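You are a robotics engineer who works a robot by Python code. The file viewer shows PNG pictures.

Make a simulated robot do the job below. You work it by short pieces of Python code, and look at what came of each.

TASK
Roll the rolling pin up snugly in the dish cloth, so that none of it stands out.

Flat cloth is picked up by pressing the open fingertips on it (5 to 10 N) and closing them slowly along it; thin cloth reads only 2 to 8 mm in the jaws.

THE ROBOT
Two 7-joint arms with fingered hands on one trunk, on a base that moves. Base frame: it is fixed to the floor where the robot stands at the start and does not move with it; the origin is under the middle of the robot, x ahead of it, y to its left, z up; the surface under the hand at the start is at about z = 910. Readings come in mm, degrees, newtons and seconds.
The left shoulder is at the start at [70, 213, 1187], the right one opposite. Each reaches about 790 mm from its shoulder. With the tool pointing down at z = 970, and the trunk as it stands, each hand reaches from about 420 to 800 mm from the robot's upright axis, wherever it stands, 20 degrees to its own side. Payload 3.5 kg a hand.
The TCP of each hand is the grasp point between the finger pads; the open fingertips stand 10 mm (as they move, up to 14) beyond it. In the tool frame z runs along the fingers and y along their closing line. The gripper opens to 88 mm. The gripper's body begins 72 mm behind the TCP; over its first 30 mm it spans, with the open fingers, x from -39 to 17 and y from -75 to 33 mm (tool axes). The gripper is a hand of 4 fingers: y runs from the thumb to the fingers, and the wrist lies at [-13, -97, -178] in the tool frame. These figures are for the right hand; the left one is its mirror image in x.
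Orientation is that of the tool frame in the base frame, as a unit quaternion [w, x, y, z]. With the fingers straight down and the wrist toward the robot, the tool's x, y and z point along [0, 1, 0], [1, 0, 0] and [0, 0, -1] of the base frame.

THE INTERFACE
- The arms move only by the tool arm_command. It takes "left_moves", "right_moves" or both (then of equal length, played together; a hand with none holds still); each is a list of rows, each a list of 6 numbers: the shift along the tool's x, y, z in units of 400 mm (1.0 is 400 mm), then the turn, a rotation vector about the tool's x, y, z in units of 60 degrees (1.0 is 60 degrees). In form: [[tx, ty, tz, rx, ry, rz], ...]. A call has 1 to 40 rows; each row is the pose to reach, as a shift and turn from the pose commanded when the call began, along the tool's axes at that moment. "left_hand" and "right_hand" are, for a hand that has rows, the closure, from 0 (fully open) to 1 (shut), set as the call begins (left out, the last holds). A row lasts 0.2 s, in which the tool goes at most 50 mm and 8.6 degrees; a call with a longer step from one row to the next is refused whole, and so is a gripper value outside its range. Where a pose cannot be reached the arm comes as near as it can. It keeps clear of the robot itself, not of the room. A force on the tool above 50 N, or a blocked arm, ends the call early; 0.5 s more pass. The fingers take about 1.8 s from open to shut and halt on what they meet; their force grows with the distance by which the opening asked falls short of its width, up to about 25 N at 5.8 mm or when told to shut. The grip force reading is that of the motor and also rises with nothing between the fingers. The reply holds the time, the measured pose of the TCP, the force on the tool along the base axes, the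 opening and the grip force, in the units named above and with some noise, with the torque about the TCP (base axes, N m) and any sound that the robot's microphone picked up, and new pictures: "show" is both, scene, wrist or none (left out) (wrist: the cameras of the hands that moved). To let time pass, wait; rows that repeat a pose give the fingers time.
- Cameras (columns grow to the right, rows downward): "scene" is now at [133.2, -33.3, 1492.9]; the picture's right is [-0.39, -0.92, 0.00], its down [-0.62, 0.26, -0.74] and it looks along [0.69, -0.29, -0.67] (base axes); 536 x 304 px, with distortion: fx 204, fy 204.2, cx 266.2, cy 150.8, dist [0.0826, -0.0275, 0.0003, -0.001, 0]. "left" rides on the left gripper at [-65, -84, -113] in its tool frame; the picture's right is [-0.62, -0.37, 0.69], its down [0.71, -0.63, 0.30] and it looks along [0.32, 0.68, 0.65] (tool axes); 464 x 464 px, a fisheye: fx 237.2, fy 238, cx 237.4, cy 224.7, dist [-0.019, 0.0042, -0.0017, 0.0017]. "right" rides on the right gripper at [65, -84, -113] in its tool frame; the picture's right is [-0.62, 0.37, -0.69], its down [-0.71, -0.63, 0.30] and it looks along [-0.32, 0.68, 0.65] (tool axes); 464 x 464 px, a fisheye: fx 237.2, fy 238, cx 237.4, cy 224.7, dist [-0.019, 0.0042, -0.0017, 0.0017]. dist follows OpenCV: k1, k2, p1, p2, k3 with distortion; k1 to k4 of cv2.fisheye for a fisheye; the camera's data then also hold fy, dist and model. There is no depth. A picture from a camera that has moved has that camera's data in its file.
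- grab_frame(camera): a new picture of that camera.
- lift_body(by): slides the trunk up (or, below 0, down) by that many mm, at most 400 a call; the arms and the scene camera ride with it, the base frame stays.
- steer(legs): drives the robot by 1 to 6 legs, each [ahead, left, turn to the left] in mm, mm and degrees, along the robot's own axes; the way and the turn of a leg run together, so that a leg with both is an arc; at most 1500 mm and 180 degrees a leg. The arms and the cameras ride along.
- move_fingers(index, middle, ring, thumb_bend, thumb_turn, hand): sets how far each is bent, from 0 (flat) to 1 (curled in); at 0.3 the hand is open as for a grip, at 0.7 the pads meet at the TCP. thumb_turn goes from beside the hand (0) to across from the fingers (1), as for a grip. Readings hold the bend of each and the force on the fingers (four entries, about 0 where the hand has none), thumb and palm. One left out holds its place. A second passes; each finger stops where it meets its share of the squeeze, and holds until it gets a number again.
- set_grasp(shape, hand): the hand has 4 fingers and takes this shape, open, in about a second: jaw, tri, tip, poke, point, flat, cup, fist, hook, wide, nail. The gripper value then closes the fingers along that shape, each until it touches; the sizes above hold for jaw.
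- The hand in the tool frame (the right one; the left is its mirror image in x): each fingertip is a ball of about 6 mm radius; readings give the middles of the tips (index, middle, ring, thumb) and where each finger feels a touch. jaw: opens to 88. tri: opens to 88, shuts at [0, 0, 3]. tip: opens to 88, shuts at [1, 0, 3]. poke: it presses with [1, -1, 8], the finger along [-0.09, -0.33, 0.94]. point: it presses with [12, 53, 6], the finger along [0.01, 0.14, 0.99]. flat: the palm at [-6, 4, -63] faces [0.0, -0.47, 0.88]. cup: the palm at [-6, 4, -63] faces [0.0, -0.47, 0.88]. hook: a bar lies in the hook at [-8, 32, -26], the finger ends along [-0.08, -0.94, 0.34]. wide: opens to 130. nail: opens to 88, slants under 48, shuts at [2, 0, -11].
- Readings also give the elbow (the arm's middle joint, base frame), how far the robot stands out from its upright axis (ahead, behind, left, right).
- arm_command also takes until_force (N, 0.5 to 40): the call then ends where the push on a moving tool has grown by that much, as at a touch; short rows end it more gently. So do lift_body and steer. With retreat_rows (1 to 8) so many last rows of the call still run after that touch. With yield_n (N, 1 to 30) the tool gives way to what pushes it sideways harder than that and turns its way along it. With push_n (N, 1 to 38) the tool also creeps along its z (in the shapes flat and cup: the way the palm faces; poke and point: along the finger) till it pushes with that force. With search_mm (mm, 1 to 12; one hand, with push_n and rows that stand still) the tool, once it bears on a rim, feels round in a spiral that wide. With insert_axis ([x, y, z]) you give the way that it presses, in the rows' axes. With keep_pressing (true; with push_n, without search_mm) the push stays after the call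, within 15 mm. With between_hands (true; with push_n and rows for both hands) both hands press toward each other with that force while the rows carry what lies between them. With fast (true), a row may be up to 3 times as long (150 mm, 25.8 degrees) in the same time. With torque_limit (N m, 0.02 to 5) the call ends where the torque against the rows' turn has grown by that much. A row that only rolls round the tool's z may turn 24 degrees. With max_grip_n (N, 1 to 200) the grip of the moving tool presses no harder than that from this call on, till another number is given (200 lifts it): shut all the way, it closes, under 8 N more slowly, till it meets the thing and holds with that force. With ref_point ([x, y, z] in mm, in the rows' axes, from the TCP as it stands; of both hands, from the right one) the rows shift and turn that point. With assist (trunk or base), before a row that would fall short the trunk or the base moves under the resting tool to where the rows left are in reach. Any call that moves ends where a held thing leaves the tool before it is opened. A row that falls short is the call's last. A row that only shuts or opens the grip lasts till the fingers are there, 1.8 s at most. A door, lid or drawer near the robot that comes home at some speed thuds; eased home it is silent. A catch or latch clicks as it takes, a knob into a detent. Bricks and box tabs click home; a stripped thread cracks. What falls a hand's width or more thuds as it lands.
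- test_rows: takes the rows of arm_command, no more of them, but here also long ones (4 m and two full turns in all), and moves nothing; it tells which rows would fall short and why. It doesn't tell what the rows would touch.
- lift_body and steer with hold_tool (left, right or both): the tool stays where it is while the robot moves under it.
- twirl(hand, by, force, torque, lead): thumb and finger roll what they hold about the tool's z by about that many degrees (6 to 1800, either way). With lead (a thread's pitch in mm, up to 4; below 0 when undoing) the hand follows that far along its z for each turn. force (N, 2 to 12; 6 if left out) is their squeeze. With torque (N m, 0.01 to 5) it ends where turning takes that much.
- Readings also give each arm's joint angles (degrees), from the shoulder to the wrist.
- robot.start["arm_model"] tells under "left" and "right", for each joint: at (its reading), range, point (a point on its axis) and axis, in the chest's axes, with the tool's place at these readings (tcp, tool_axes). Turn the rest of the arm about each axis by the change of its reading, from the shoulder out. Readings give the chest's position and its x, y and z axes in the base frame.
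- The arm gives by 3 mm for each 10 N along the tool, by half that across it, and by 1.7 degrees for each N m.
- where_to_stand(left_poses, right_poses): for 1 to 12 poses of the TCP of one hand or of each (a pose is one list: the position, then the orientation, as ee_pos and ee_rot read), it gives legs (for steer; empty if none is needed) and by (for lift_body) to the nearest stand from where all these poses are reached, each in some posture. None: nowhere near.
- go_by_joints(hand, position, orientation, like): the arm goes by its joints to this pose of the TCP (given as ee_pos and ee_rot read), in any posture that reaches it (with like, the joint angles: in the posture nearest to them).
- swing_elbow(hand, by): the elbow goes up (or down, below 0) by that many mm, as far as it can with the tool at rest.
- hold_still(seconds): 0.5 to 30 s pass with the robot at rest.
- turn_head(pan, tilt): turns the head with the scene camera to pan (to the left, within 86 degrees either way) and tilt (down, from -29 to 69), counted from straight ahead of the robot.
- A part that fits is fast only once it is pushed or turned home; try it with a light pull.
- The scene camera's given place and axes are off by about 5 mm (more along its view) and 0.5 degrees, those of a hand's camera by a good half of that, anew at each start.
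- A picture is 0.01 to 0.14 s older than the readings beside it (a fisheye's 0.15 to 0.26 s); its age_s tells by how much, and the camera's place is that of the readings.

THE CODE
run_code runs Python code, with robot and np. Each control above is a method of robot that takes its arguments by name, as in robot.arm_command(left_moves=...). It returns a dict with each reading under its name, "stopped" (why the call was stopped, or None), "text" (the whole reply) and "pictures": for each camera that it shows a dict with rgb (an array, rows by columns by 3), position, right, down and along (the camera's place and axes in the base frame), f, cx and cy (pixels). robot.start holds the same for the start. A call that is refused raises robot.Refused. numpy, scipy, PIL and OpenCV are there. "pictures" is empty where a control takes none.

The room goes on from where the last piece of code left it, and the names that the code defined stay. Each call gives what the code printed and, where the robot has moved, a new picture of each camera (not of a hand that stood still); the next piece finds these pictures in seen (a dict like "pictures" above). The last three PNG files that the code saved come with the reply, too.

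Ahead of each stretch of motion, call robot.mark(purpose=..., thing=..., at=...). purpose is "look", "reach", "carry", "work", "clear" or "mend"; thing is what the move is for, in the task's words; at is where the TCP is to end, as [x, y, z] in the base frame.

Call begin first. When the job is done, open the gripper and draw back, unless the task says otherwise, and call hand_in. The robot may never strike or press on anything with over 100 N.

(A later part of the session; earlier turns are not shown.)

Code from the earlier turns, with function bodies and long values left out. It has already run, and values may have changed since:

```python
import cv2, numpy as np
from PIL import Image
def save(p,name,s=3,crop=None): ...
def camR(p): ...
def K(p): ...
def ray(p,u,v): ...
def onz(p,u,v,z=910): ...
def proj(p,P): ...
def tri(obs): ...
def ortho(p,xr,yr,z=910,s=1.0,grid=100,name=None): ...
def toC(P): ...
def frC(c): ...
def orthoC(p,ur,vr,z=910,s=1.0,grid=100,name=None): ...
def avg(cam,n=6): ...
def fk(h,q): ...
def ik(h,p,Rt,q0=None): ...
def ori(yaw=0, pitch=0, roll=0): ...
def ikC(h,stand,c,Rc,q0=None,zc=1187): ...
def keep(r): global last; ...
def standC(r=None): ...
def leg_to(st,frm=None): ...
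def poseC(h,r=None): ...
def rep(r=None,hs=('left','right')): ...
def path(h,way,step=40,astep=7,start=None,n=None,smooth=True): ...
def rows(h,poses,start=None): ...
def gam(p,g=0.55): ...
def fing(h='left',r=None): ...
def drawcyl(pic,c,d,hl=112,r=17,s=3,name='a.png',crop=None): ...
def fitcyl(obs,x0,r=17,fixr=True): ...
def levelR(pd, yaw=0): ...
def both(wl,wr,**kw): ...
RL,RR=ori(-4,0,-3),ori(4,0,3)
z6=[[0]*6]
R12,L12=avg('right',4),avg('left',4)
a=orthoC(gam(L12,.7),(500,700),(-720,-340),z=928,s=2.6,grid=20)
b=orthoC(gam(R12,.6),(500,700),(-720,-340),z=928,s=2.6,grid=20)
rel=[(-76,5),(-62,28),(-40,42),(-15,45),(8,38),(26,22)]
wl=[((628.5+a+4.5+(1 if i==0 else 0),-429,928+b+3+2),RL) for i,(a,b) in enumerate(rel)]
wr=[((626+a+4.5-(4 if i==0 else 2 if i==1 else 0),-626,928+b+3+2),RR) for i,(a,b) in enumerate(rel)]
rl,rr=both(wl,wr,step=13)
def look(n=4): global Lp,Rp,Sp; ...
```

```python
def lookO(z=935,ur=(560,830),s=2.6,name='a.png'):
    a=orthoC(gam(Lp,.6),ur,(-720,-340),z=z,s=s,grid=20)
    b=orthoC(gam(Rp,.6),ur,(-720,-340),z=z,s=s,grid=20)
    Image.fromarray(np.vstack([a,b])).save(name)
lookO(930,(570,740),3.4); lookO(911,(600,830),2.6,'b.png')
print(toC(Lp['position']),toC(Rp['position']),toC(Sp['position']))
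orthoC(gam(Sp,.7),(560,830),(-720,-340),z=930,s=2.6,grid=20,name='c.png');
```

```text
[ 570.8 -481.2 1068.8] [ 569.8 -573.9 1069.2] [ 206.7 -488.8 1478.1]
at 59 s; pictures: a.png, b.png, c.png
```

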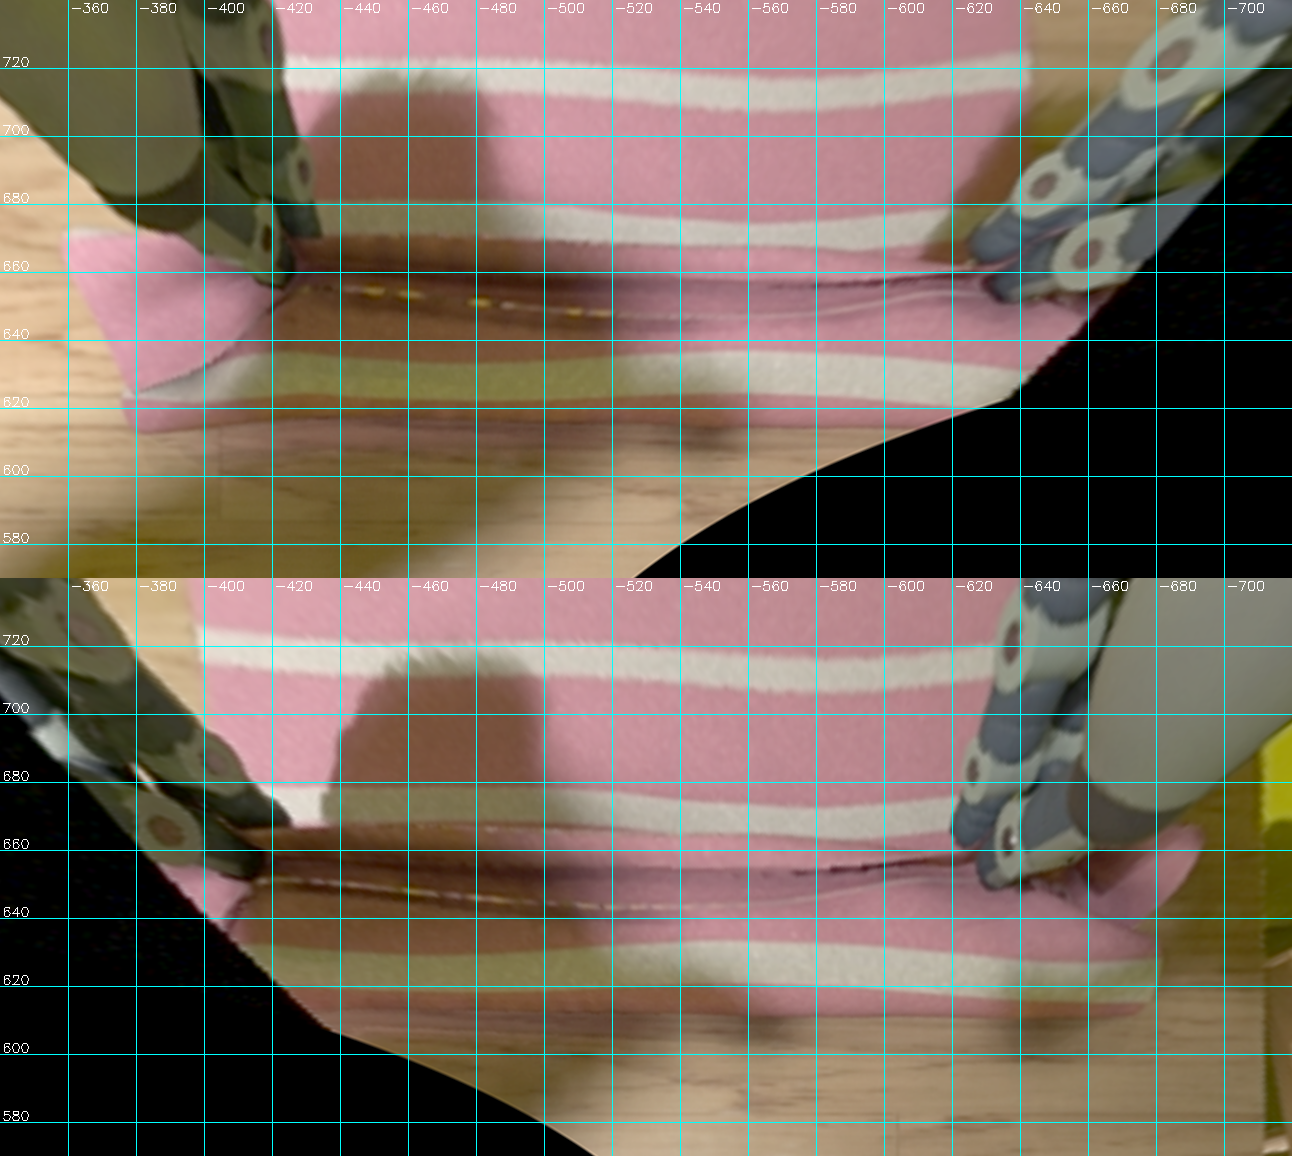

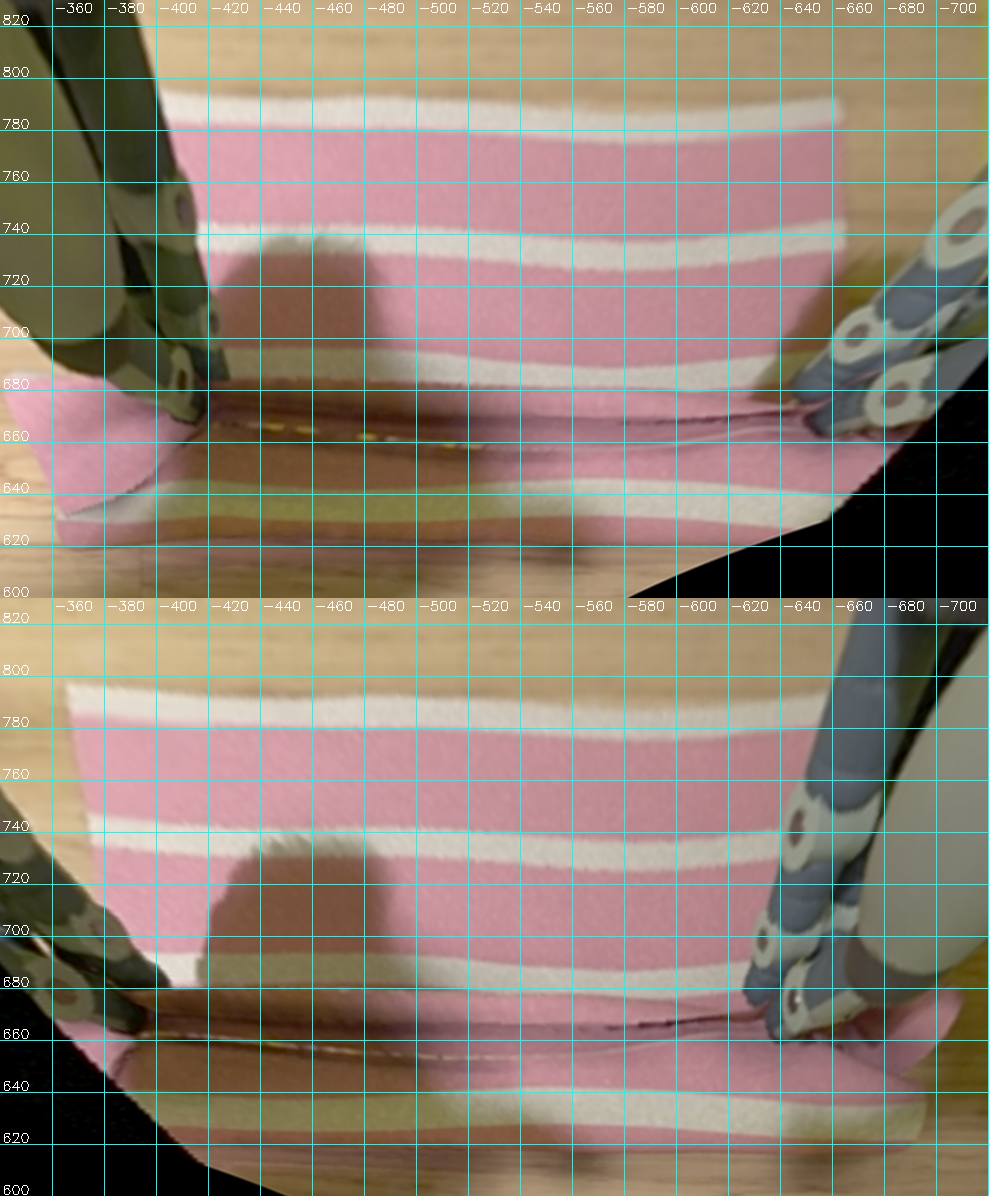

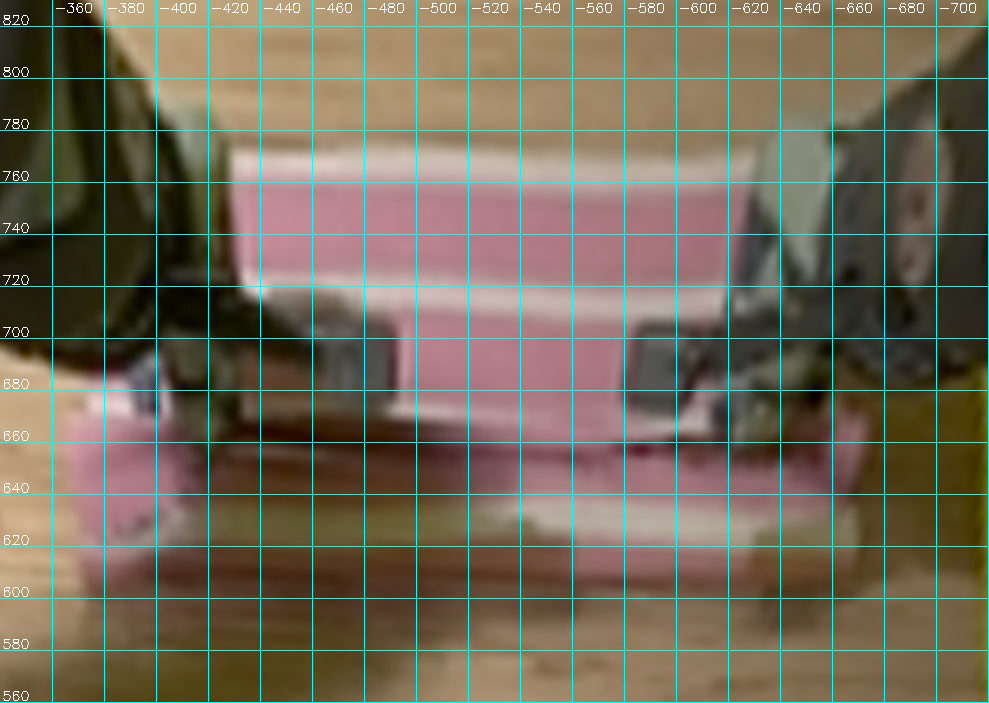

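```python
pl,_=poseC('left'); pr,_=poseC('right')
dd=[(3,0),(11,0),(20,1),(27,4),(32,12),(33,25),(32,38)]
rl=rows('left',[(pl+[a,-1.5,b],RL) for a,b in dd]); rr=rows('right',[(pr+[a,1.5,b],RR) for a,b in dd])
robot.mark(purpose='work',thing='dish cloth',at=frC(pl+[32,0,38]).tolist())
r=keep(robot.arm_command(left_moves=rl,right_moves=rr,left_hand=0.55,right_hand=0.55)); rep()
look()
```

```text
t 61.2 stopped None stand [  71.  -487.9   -0.4] chest z 1188.0
left pos [ 688.8 -431.3  989.8] ypr [-4.3 -0.3 -3.1] F [-0.1  0.3  1.2] T [-0.01, -0.01, -0.03] open 39.6 grip 0.0 ff [0.1, 0.0, 0.0, 0.1, 0.1, 0.0] elbow [ 406.6 -247.6 1317.9]
right pos [ 689.2 -626.4  989.9] ypr [ 4.2 -0.2  2.7] F [-0.7 -0.5  0.3] T [-0.04, -0.01, 0.03] open 39.3 grip 0.0 ff [0.0, 0.0, 0.0, 0.1, 0.0, 0.0] elbow [ 371.7 -659.9 1371.8]
at 61 s; pictures: scene, right, left, a.png, b.png, c.png
```

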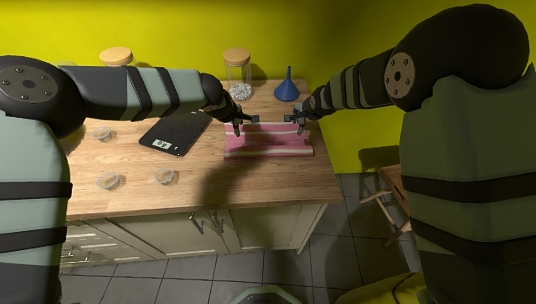

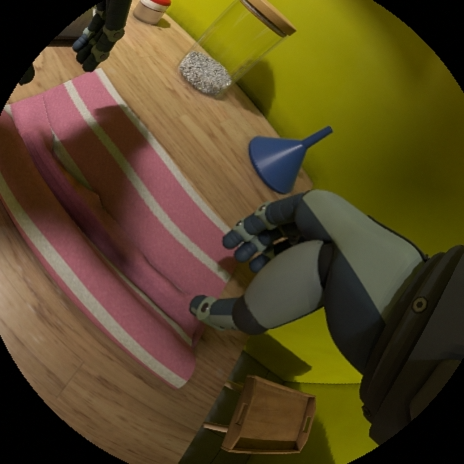

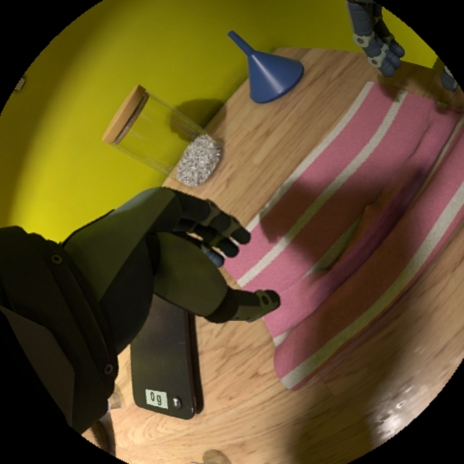

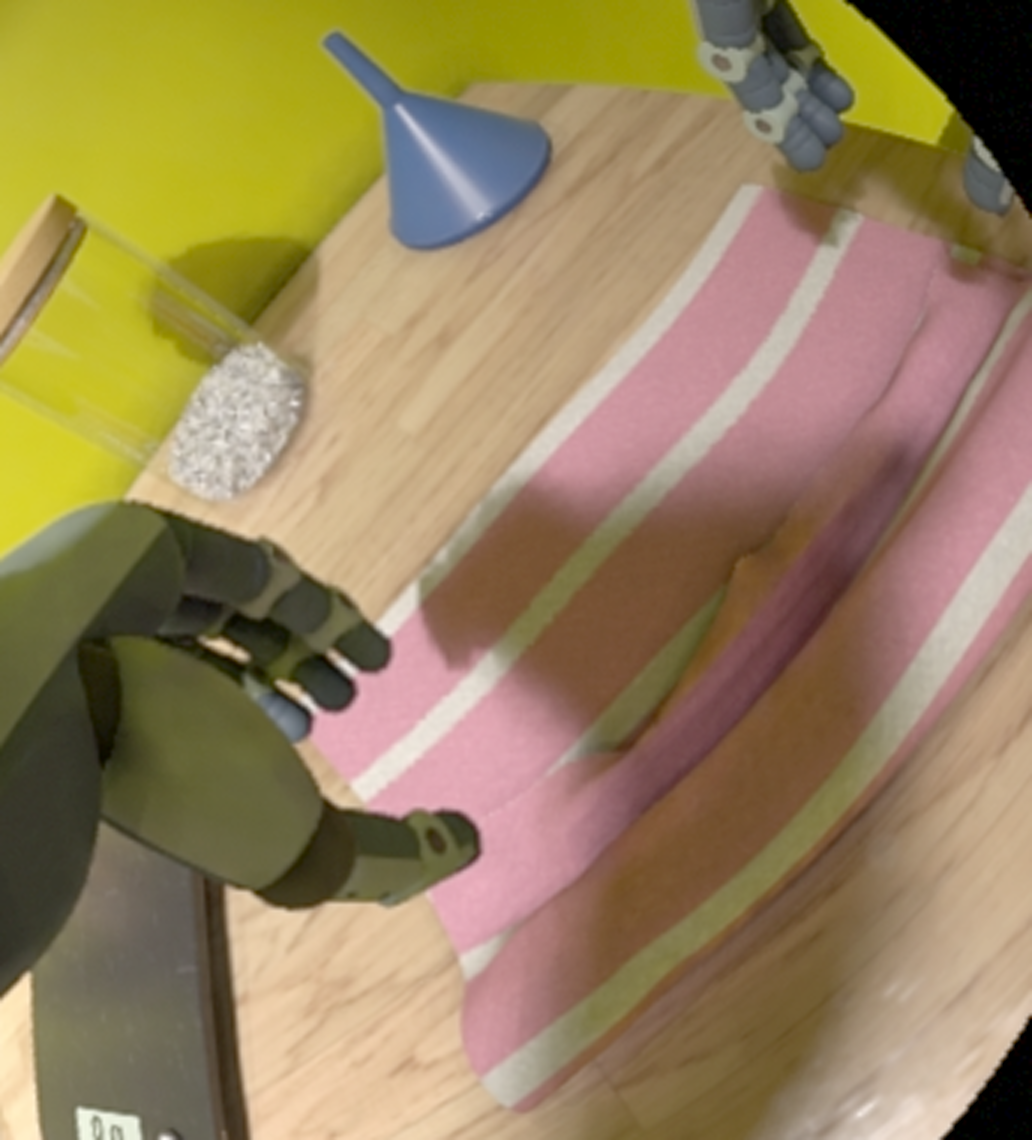

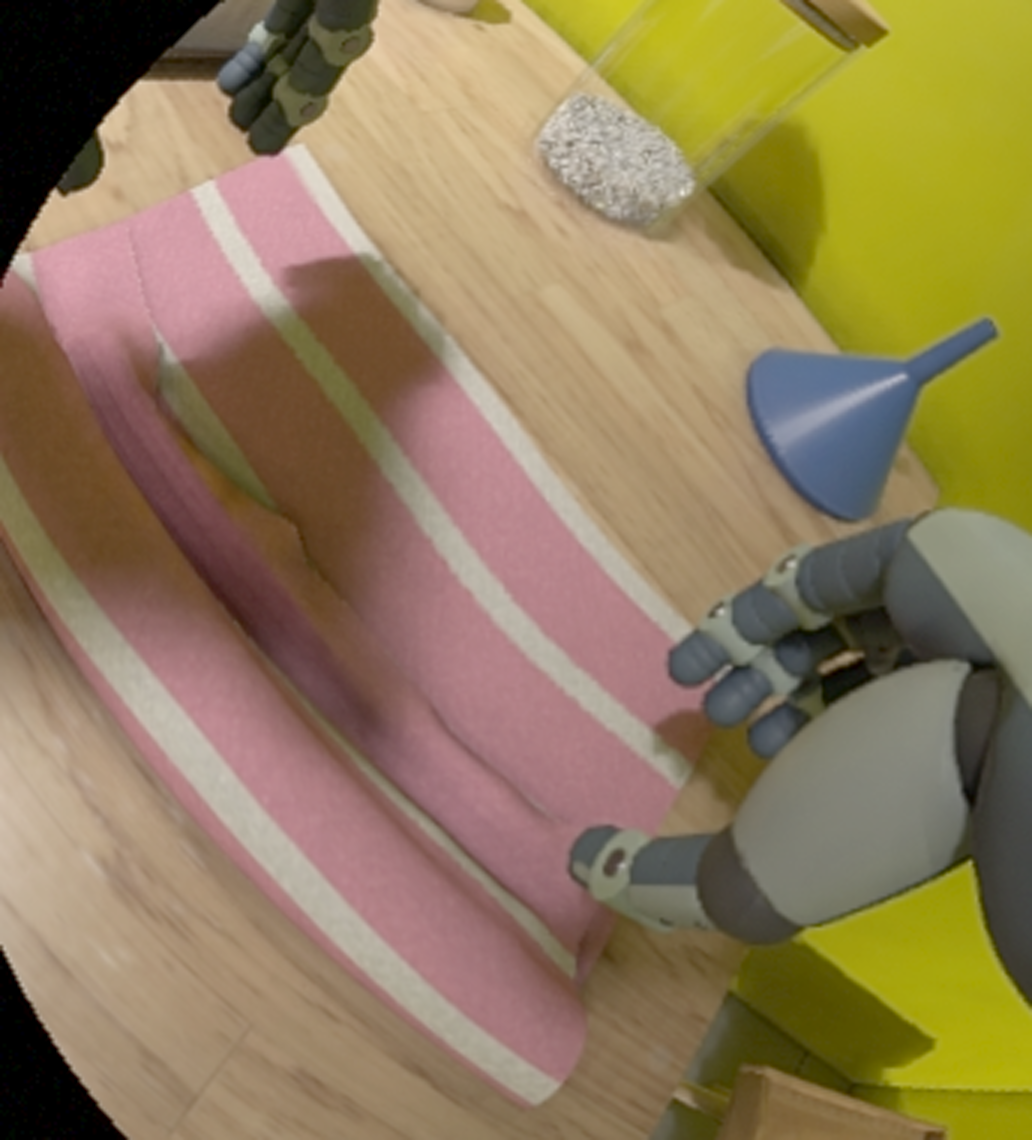

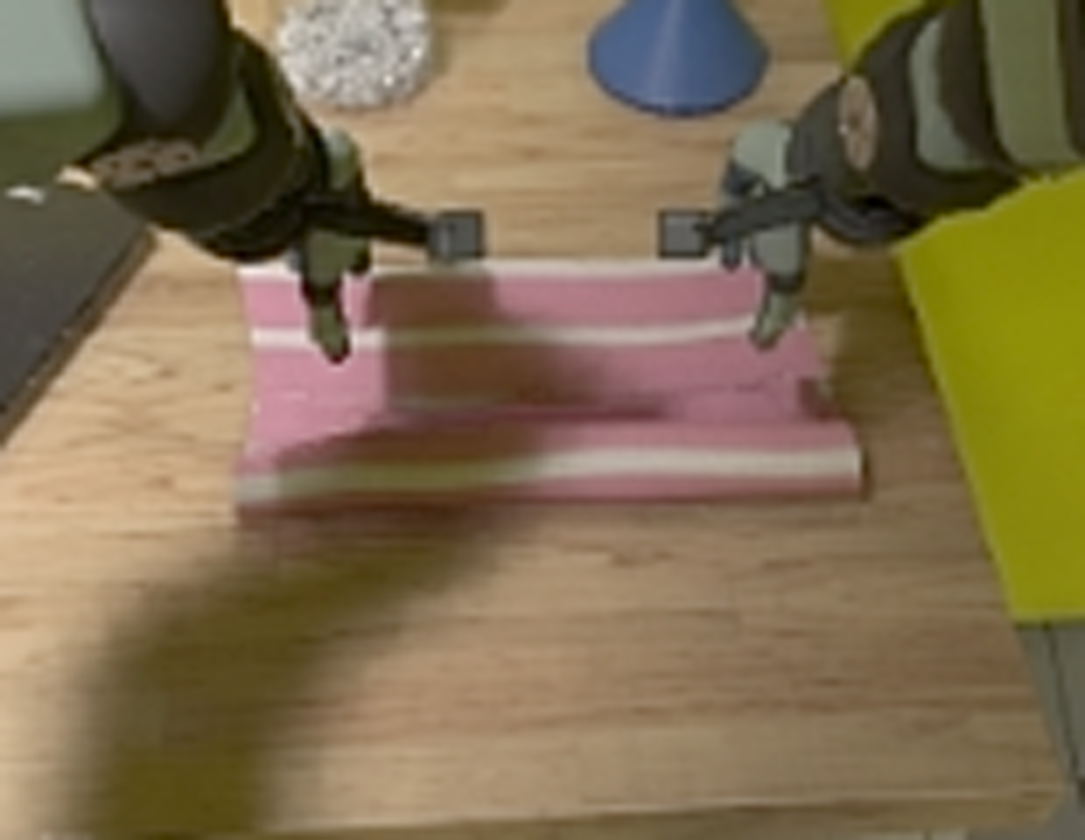

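```python
lookO(913,(590,760),3.4); lookO(930,(590,760),3.4,'b.png')
print(toC(Lp['position']),toC(Rp['position']))
```

```text
[ 603.3 -482.3 1107.3] [ 600.4 -572.7 1106.7]
at 61 s; pictures: a.png, b.png
```

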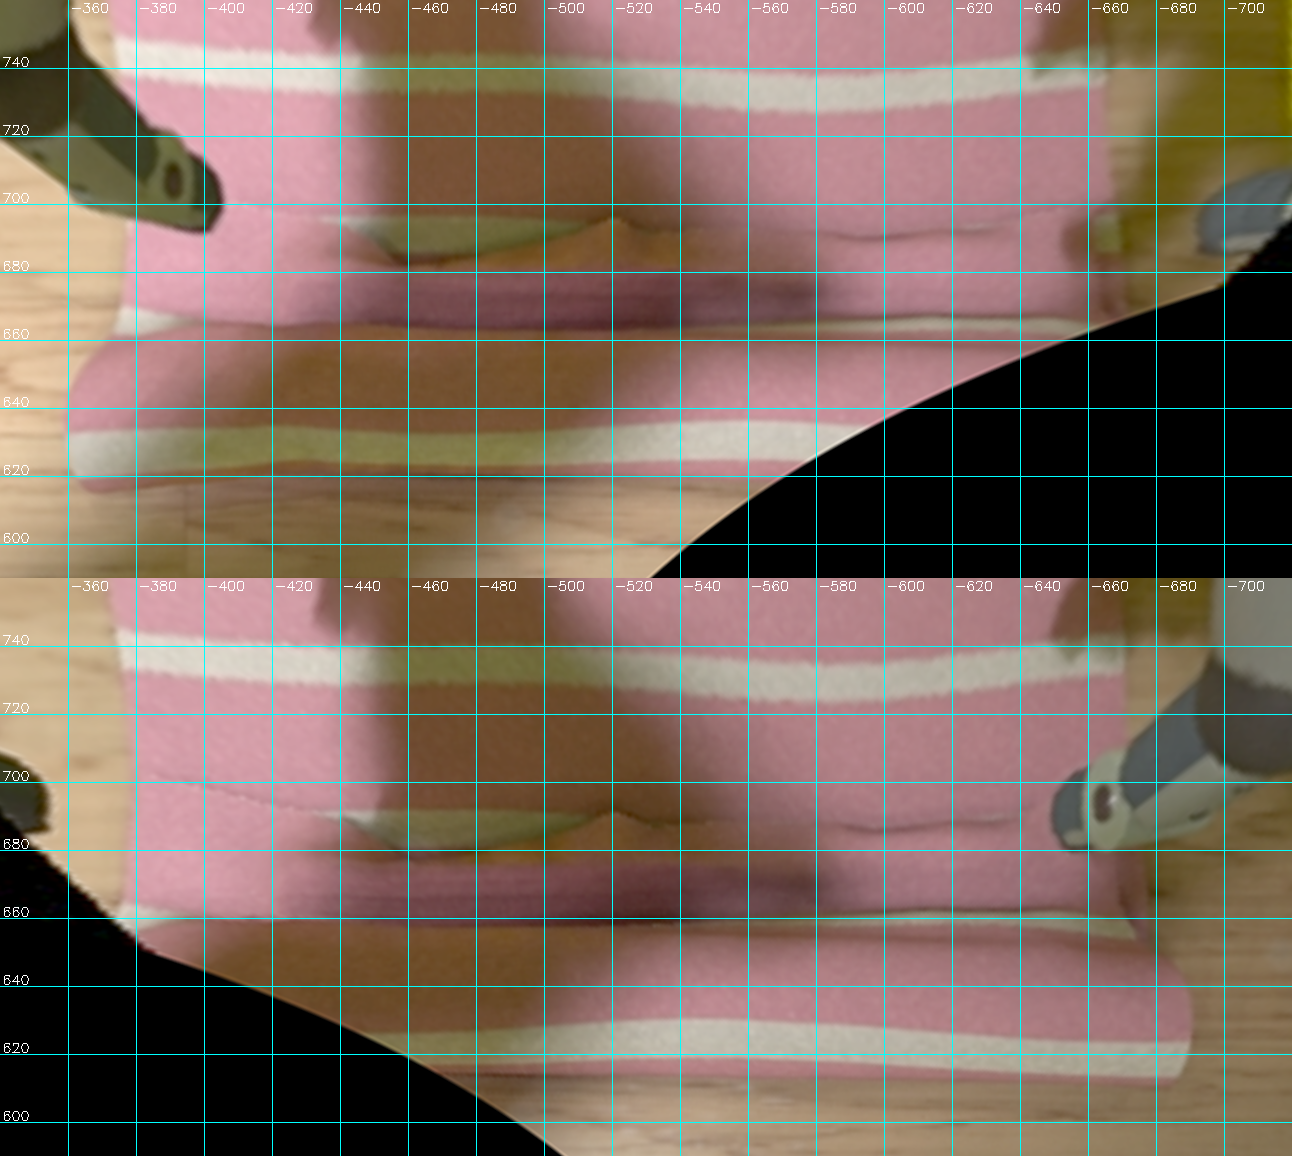

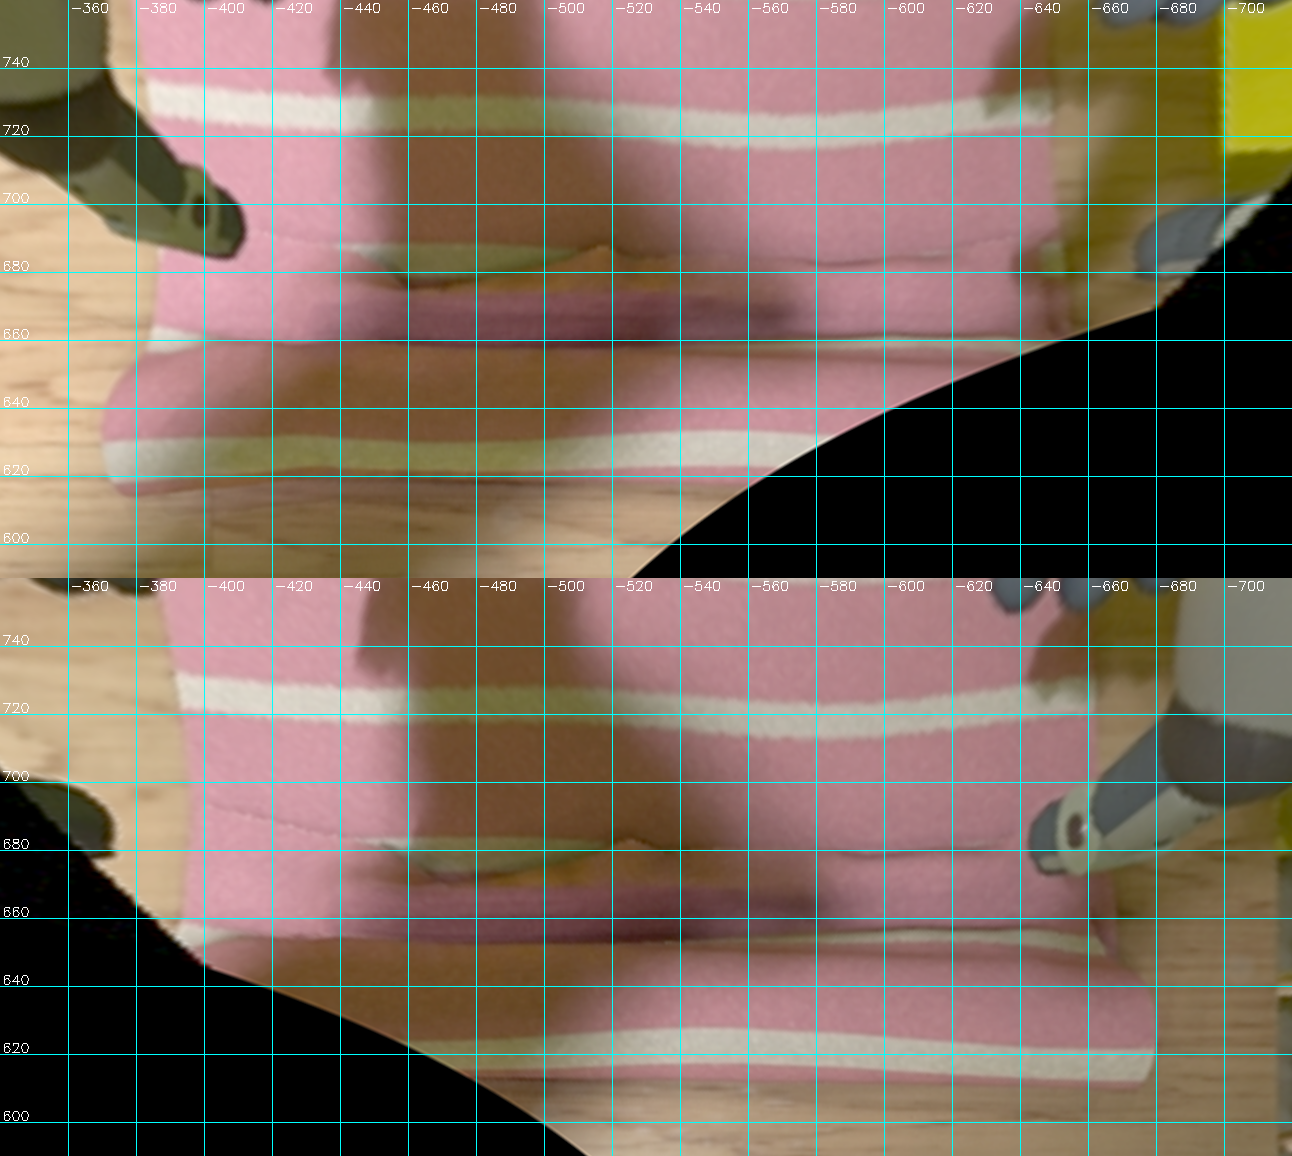

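```python
robot.mark(purpose='reach',thing='rolling pin in the dish cloth',at=frC((610,-455,895)).tolist())
try:
    r=keep(robot.set_grasp(shape='flat',hand='both'))
except robot.Refused as e:
    print(e)
    r=keep(robot.set_grasp(shape='flat',hand='left')); r=keep(robot.set_grasp(shape='flat',hand='right'))
rep(); fing(); fing('right')
f_=np.array([0,0.882,0.471]); n_=np.array([0,-0.471,0.882])
for h in ('left','right'):
    print(h,[(round(t[0]),round(float(np.dot(t,f_)),1),round(float(np.dot(t,n_)),1)) for t in r[h+'_fingertips']])
Rp,Lp,Sp=avg('right',3),avg('left',3),avg('scene',3)
save(gam(Lp,.6),'a.png',2); save(gam(Rp,.6),'b.png',2); save(gam(Sp,.7),'c.png',7,(190,75,345,195))
```

```text
no such shape or hand
t 63.0 stopped None stand [  71.  -487.9   -0.4] chest z 1188.0
left pos [ 688.9 -431.3  989.6] ypr [-4.3 -0.3 -3.1] F [-1.1  0.3  0.7] T [-0.01, 0.05, 0.02] open 80.8 grip 0.0 ff [0.0, 0.0, 0.1, 0.1, 0.0, 0.1] elbow [ 409.7 -247.6 1315.4]
right pos [ 689.5 -626.3  990.1] ypr [ 4.2 -0.1  2.8] F [0.2 0.5 0.1] T [0.03, -0.01, 0.01] open 80.5 grip 0.0 ff [0.0, 0.1, 0.0, 0.0, 0.0, 0.1] elbow [ 371.7 -659.9 1371.8]
['left_ft_torque: [0.01, 0.05, 0.02]', 'left_opening: 80.8', 'left_grasp_force: 0.0', 'left_bend: [0.0, 0.01, 0.0, 0.7, 0.0]', 'left_finger forces: [0.0, 0.0, 0.1, 0.1, 0.0, 0.1]', 'left_fingertips: [[-9.9, 80.6, -21.6], [9.4, 88.9, -16.3], [28.0, 82.3, -19.7], [-34.1, 47.0, -40.4]]']
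['right_ft_torque: [0.02, -0.02, 0.01]', 'right_opening: 80.5', 'right_grasp_force: 0.0', 'right_bend: [0.05, 0.06, 0.04, 0.71, 0.23]', 'right_finger forces: [0.0, 0.1, 0.0, 0.0, 0.0, 0.1]', 'right_fingertips: [[8.3, 74.9, -15.6], [-9.1, 83.2, -10.3], [-26.9, 79.2, -16.7], [39.9, 42.8, -37.2]]']
left [(-10, 60.9, -57.0), (9, 70.7, -56.2), (28, 63.3, -56.1), (-34, 22.4, -57.8)]
right [(8, 58.7, -49.0), (-9, 68.5, -48.3), (-27, 62.0, -52.0), (40, 20.2, -53.0)]
at 63 s; pictures: scene, right, left, a.png, b.png, c.png
```

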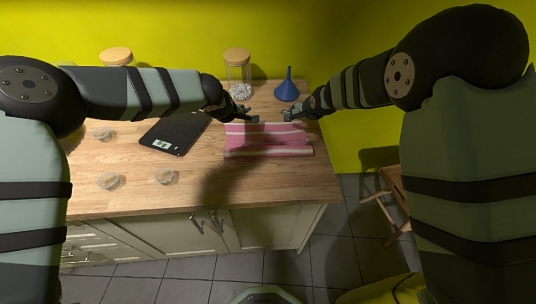

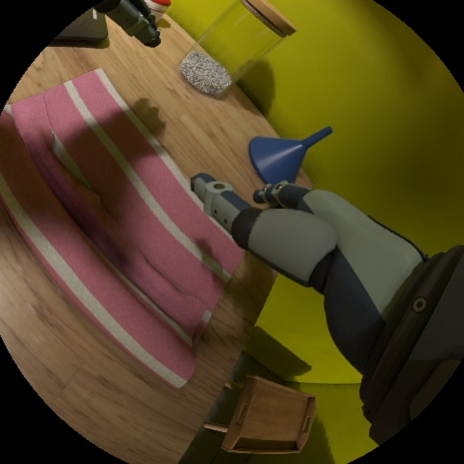

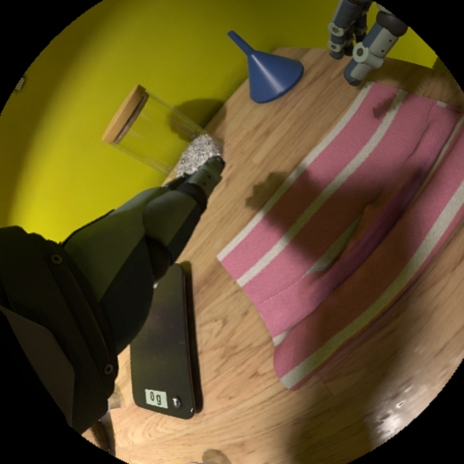

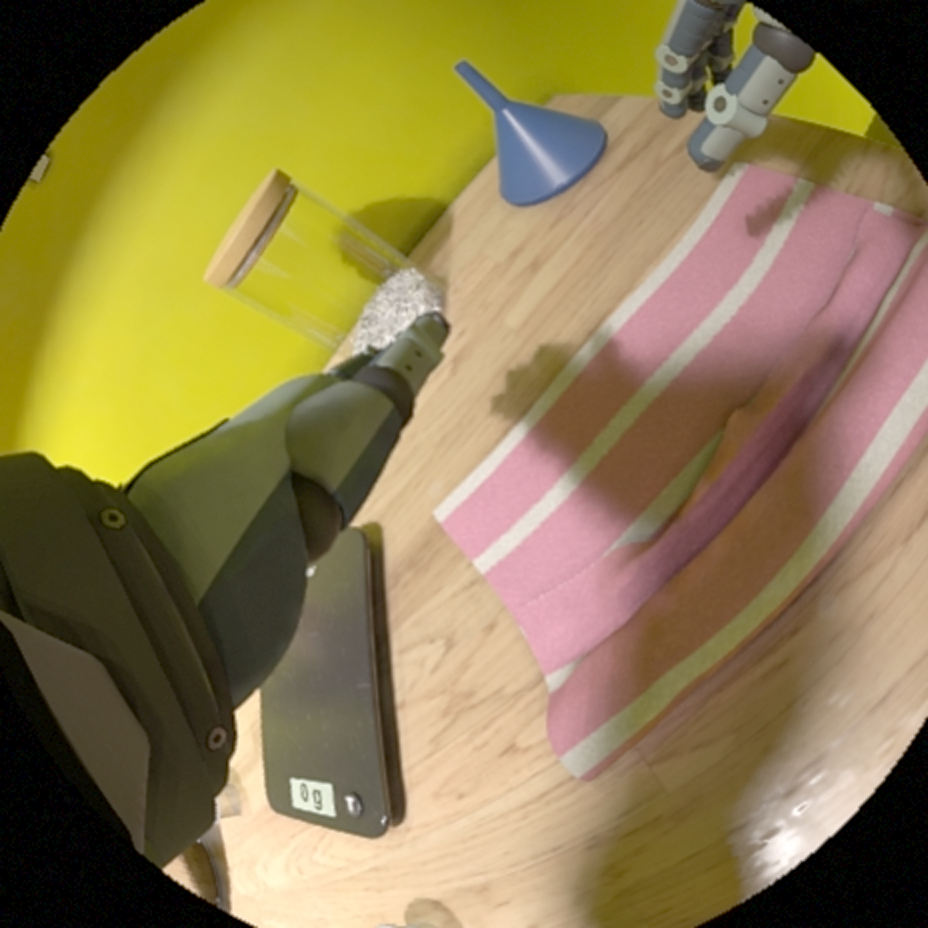

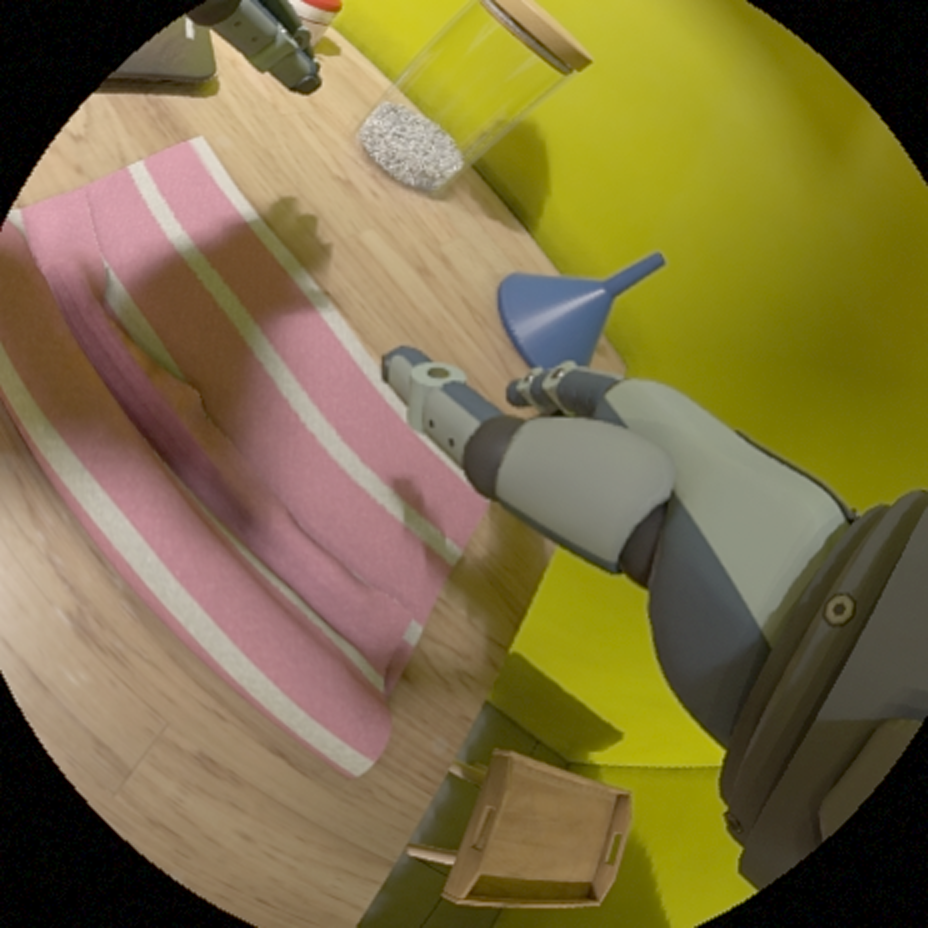

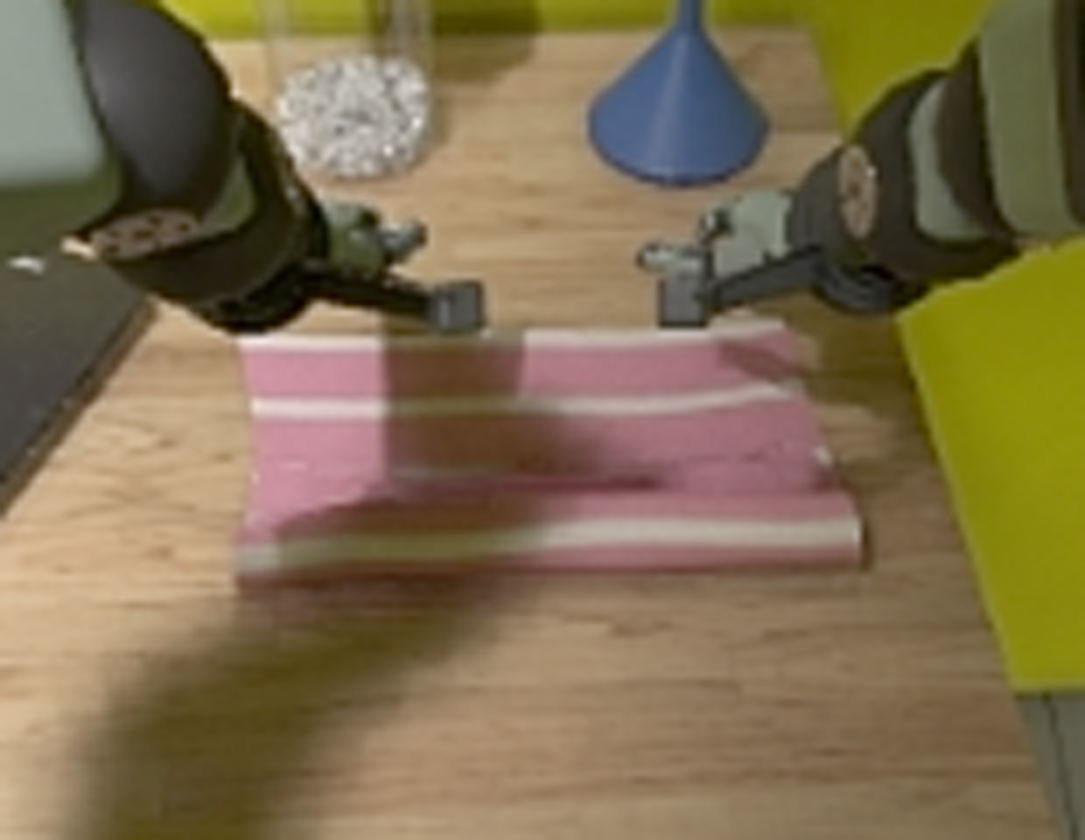

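```python
FL,FR=ori(-7,26,0),ori(7,26,0)
rl,rr=both([((640,-450,935),ori(-6,20,-1)),((617,-455,906),FL)],[((640,-615,935),ori(6,20,1)),((616,-611,906),FR)],step=20,astep=5)
print(len(rl),robot.test_rows(left_moves=rl,right_moves=rr)['text'])
robot.mark(purpose='reach',thing='rolling pin in the dish cloth',at=frC((617,-455,897)).tolist())
r=keep(robot.arm_command(left_moves=rl,right_moves=rr)); rep()
r=keep(robot.arm_command(left_moves=z6*6,right_moves=z6*6,push_n=4,keep_pressing=True)); rep(); fing(); fing('right')
def look2(n=3):
    global Lp,Rp,Sp
    Rp,Lp,Sp=avg('right',n),avg('left',n),avg('scene',n)
    save(gam(Lp,.6),'a.png',2); save(gam(Rp,.6),'b.png',2); save(gam(Sp,.7),'c.png',7,(190,85,345,205))
look2()
```

```text
9 every row is in reach
left fingertips at the last pose, as now bent (base frame): [[466.0, -685.0, 960.0], [484.0, -673.0, 959.0], [485.0, -652.0, 960.0], [421.0, -689.0, 962.0]]
right fingertips at the last pose, as now bent (base frame): [[417.0, -795.0, 954.0], [421.0, -815.0, 952.0], [410.0, -831.0, 956.0], [387.0, -756.0, 958.0]]
t 65.3 stopped None stand [  71.  -487.9   -0.4] chest z 1187.8
left pos [ 620.6 -455.   905.6] ypr [-6.4 26.3 -0.1] F [-0.1  0.5  1. ] T [-0.0, 0.01, 0.0] open 80.8 grip 0.0 ff [0.0, 0.0, 0.0, 0.0, 0.1, 0.1] elbow [ 428.3 -285.4 1261.9]
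right pos [ 614.6 -609.3  907.2] ypr [ 7.2 26.2 -0.1] F [-0.4 -0.9 -0.4] T [0.04, 0.01, 0.03] open 0.2 grip 0.0 ff [0.0, 0.0, 0.0, 0.0, 0.1, 0.0] elbow [ 403.6 -640.2 1319.3]
t 66.8 stopped None stand [  71.  -487.9   -0.4] chest z 1187.8
left pos [ 619.4 -455.9  894.7] ypr [-6.4 26.3 -0.1] F [-0.9 -0.5  0.8] T [-0.05, -0.04, 0.01] open 80.8 grip 0.0 ff [0.0, 0.0, 0.0, 0.1, 0.1, 0.0] elbow [ 434.1 -284.2 1251.6]
right pos [ 614.7 -610.1  897.5] ypr [ 7.  26.  -0.2] F [ 0.1 -0.6  0.6] T [0.07, -0.01, 0.01] open 0.2 grip 0.1 ff [0.0, 0.1, 0.0, 0.0, 0.1, 0.1] elbow [ 409.7 -644.3 1308.4]
['left_mean force: [0.09, -0.14, 0.11]', 'left_ft_torque: [-0.06, -0.02, 0.01]', 'left_opening: 80.8', 'left_grasp_force: 0.0', 'left_bend: [0.0, 0.01, 0.0, 0.7, 0.0]', 'left_finger forces: [0.0, 0.0, 0.0, 0.1, 0.1, 0.0]', 'left_fingertips: [[-9.9, 80.6, -21.6], [9.4, 88.9, -16.3], [28.0, 82.3, -19.7], [-34.6, 48.4, -40.3]]']
['right_mean force: [0.16, -0.07, 0.2]', 'right_ft_torque: [0.06, -0.03, 0.01]', 'right_opening: 0.2', 'right_grasp_force: 0.1', 'right_bend: [0.0, 0.01, 0.0, 0.71, 0.0]', 'right_finger forces: [0.0, 0.1, 0.0, 0.0, 0.1, 0.1]', 'right_fingertips: [[9.9, 81.2, -20.7], [-8.8, 88.5, -15.8], [-26.9, 83.2, -18.9], [34.3, 46.9, -40.2]]']
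at 67 s; pictures: scene, right, left, a.png, b.png, c.png
```

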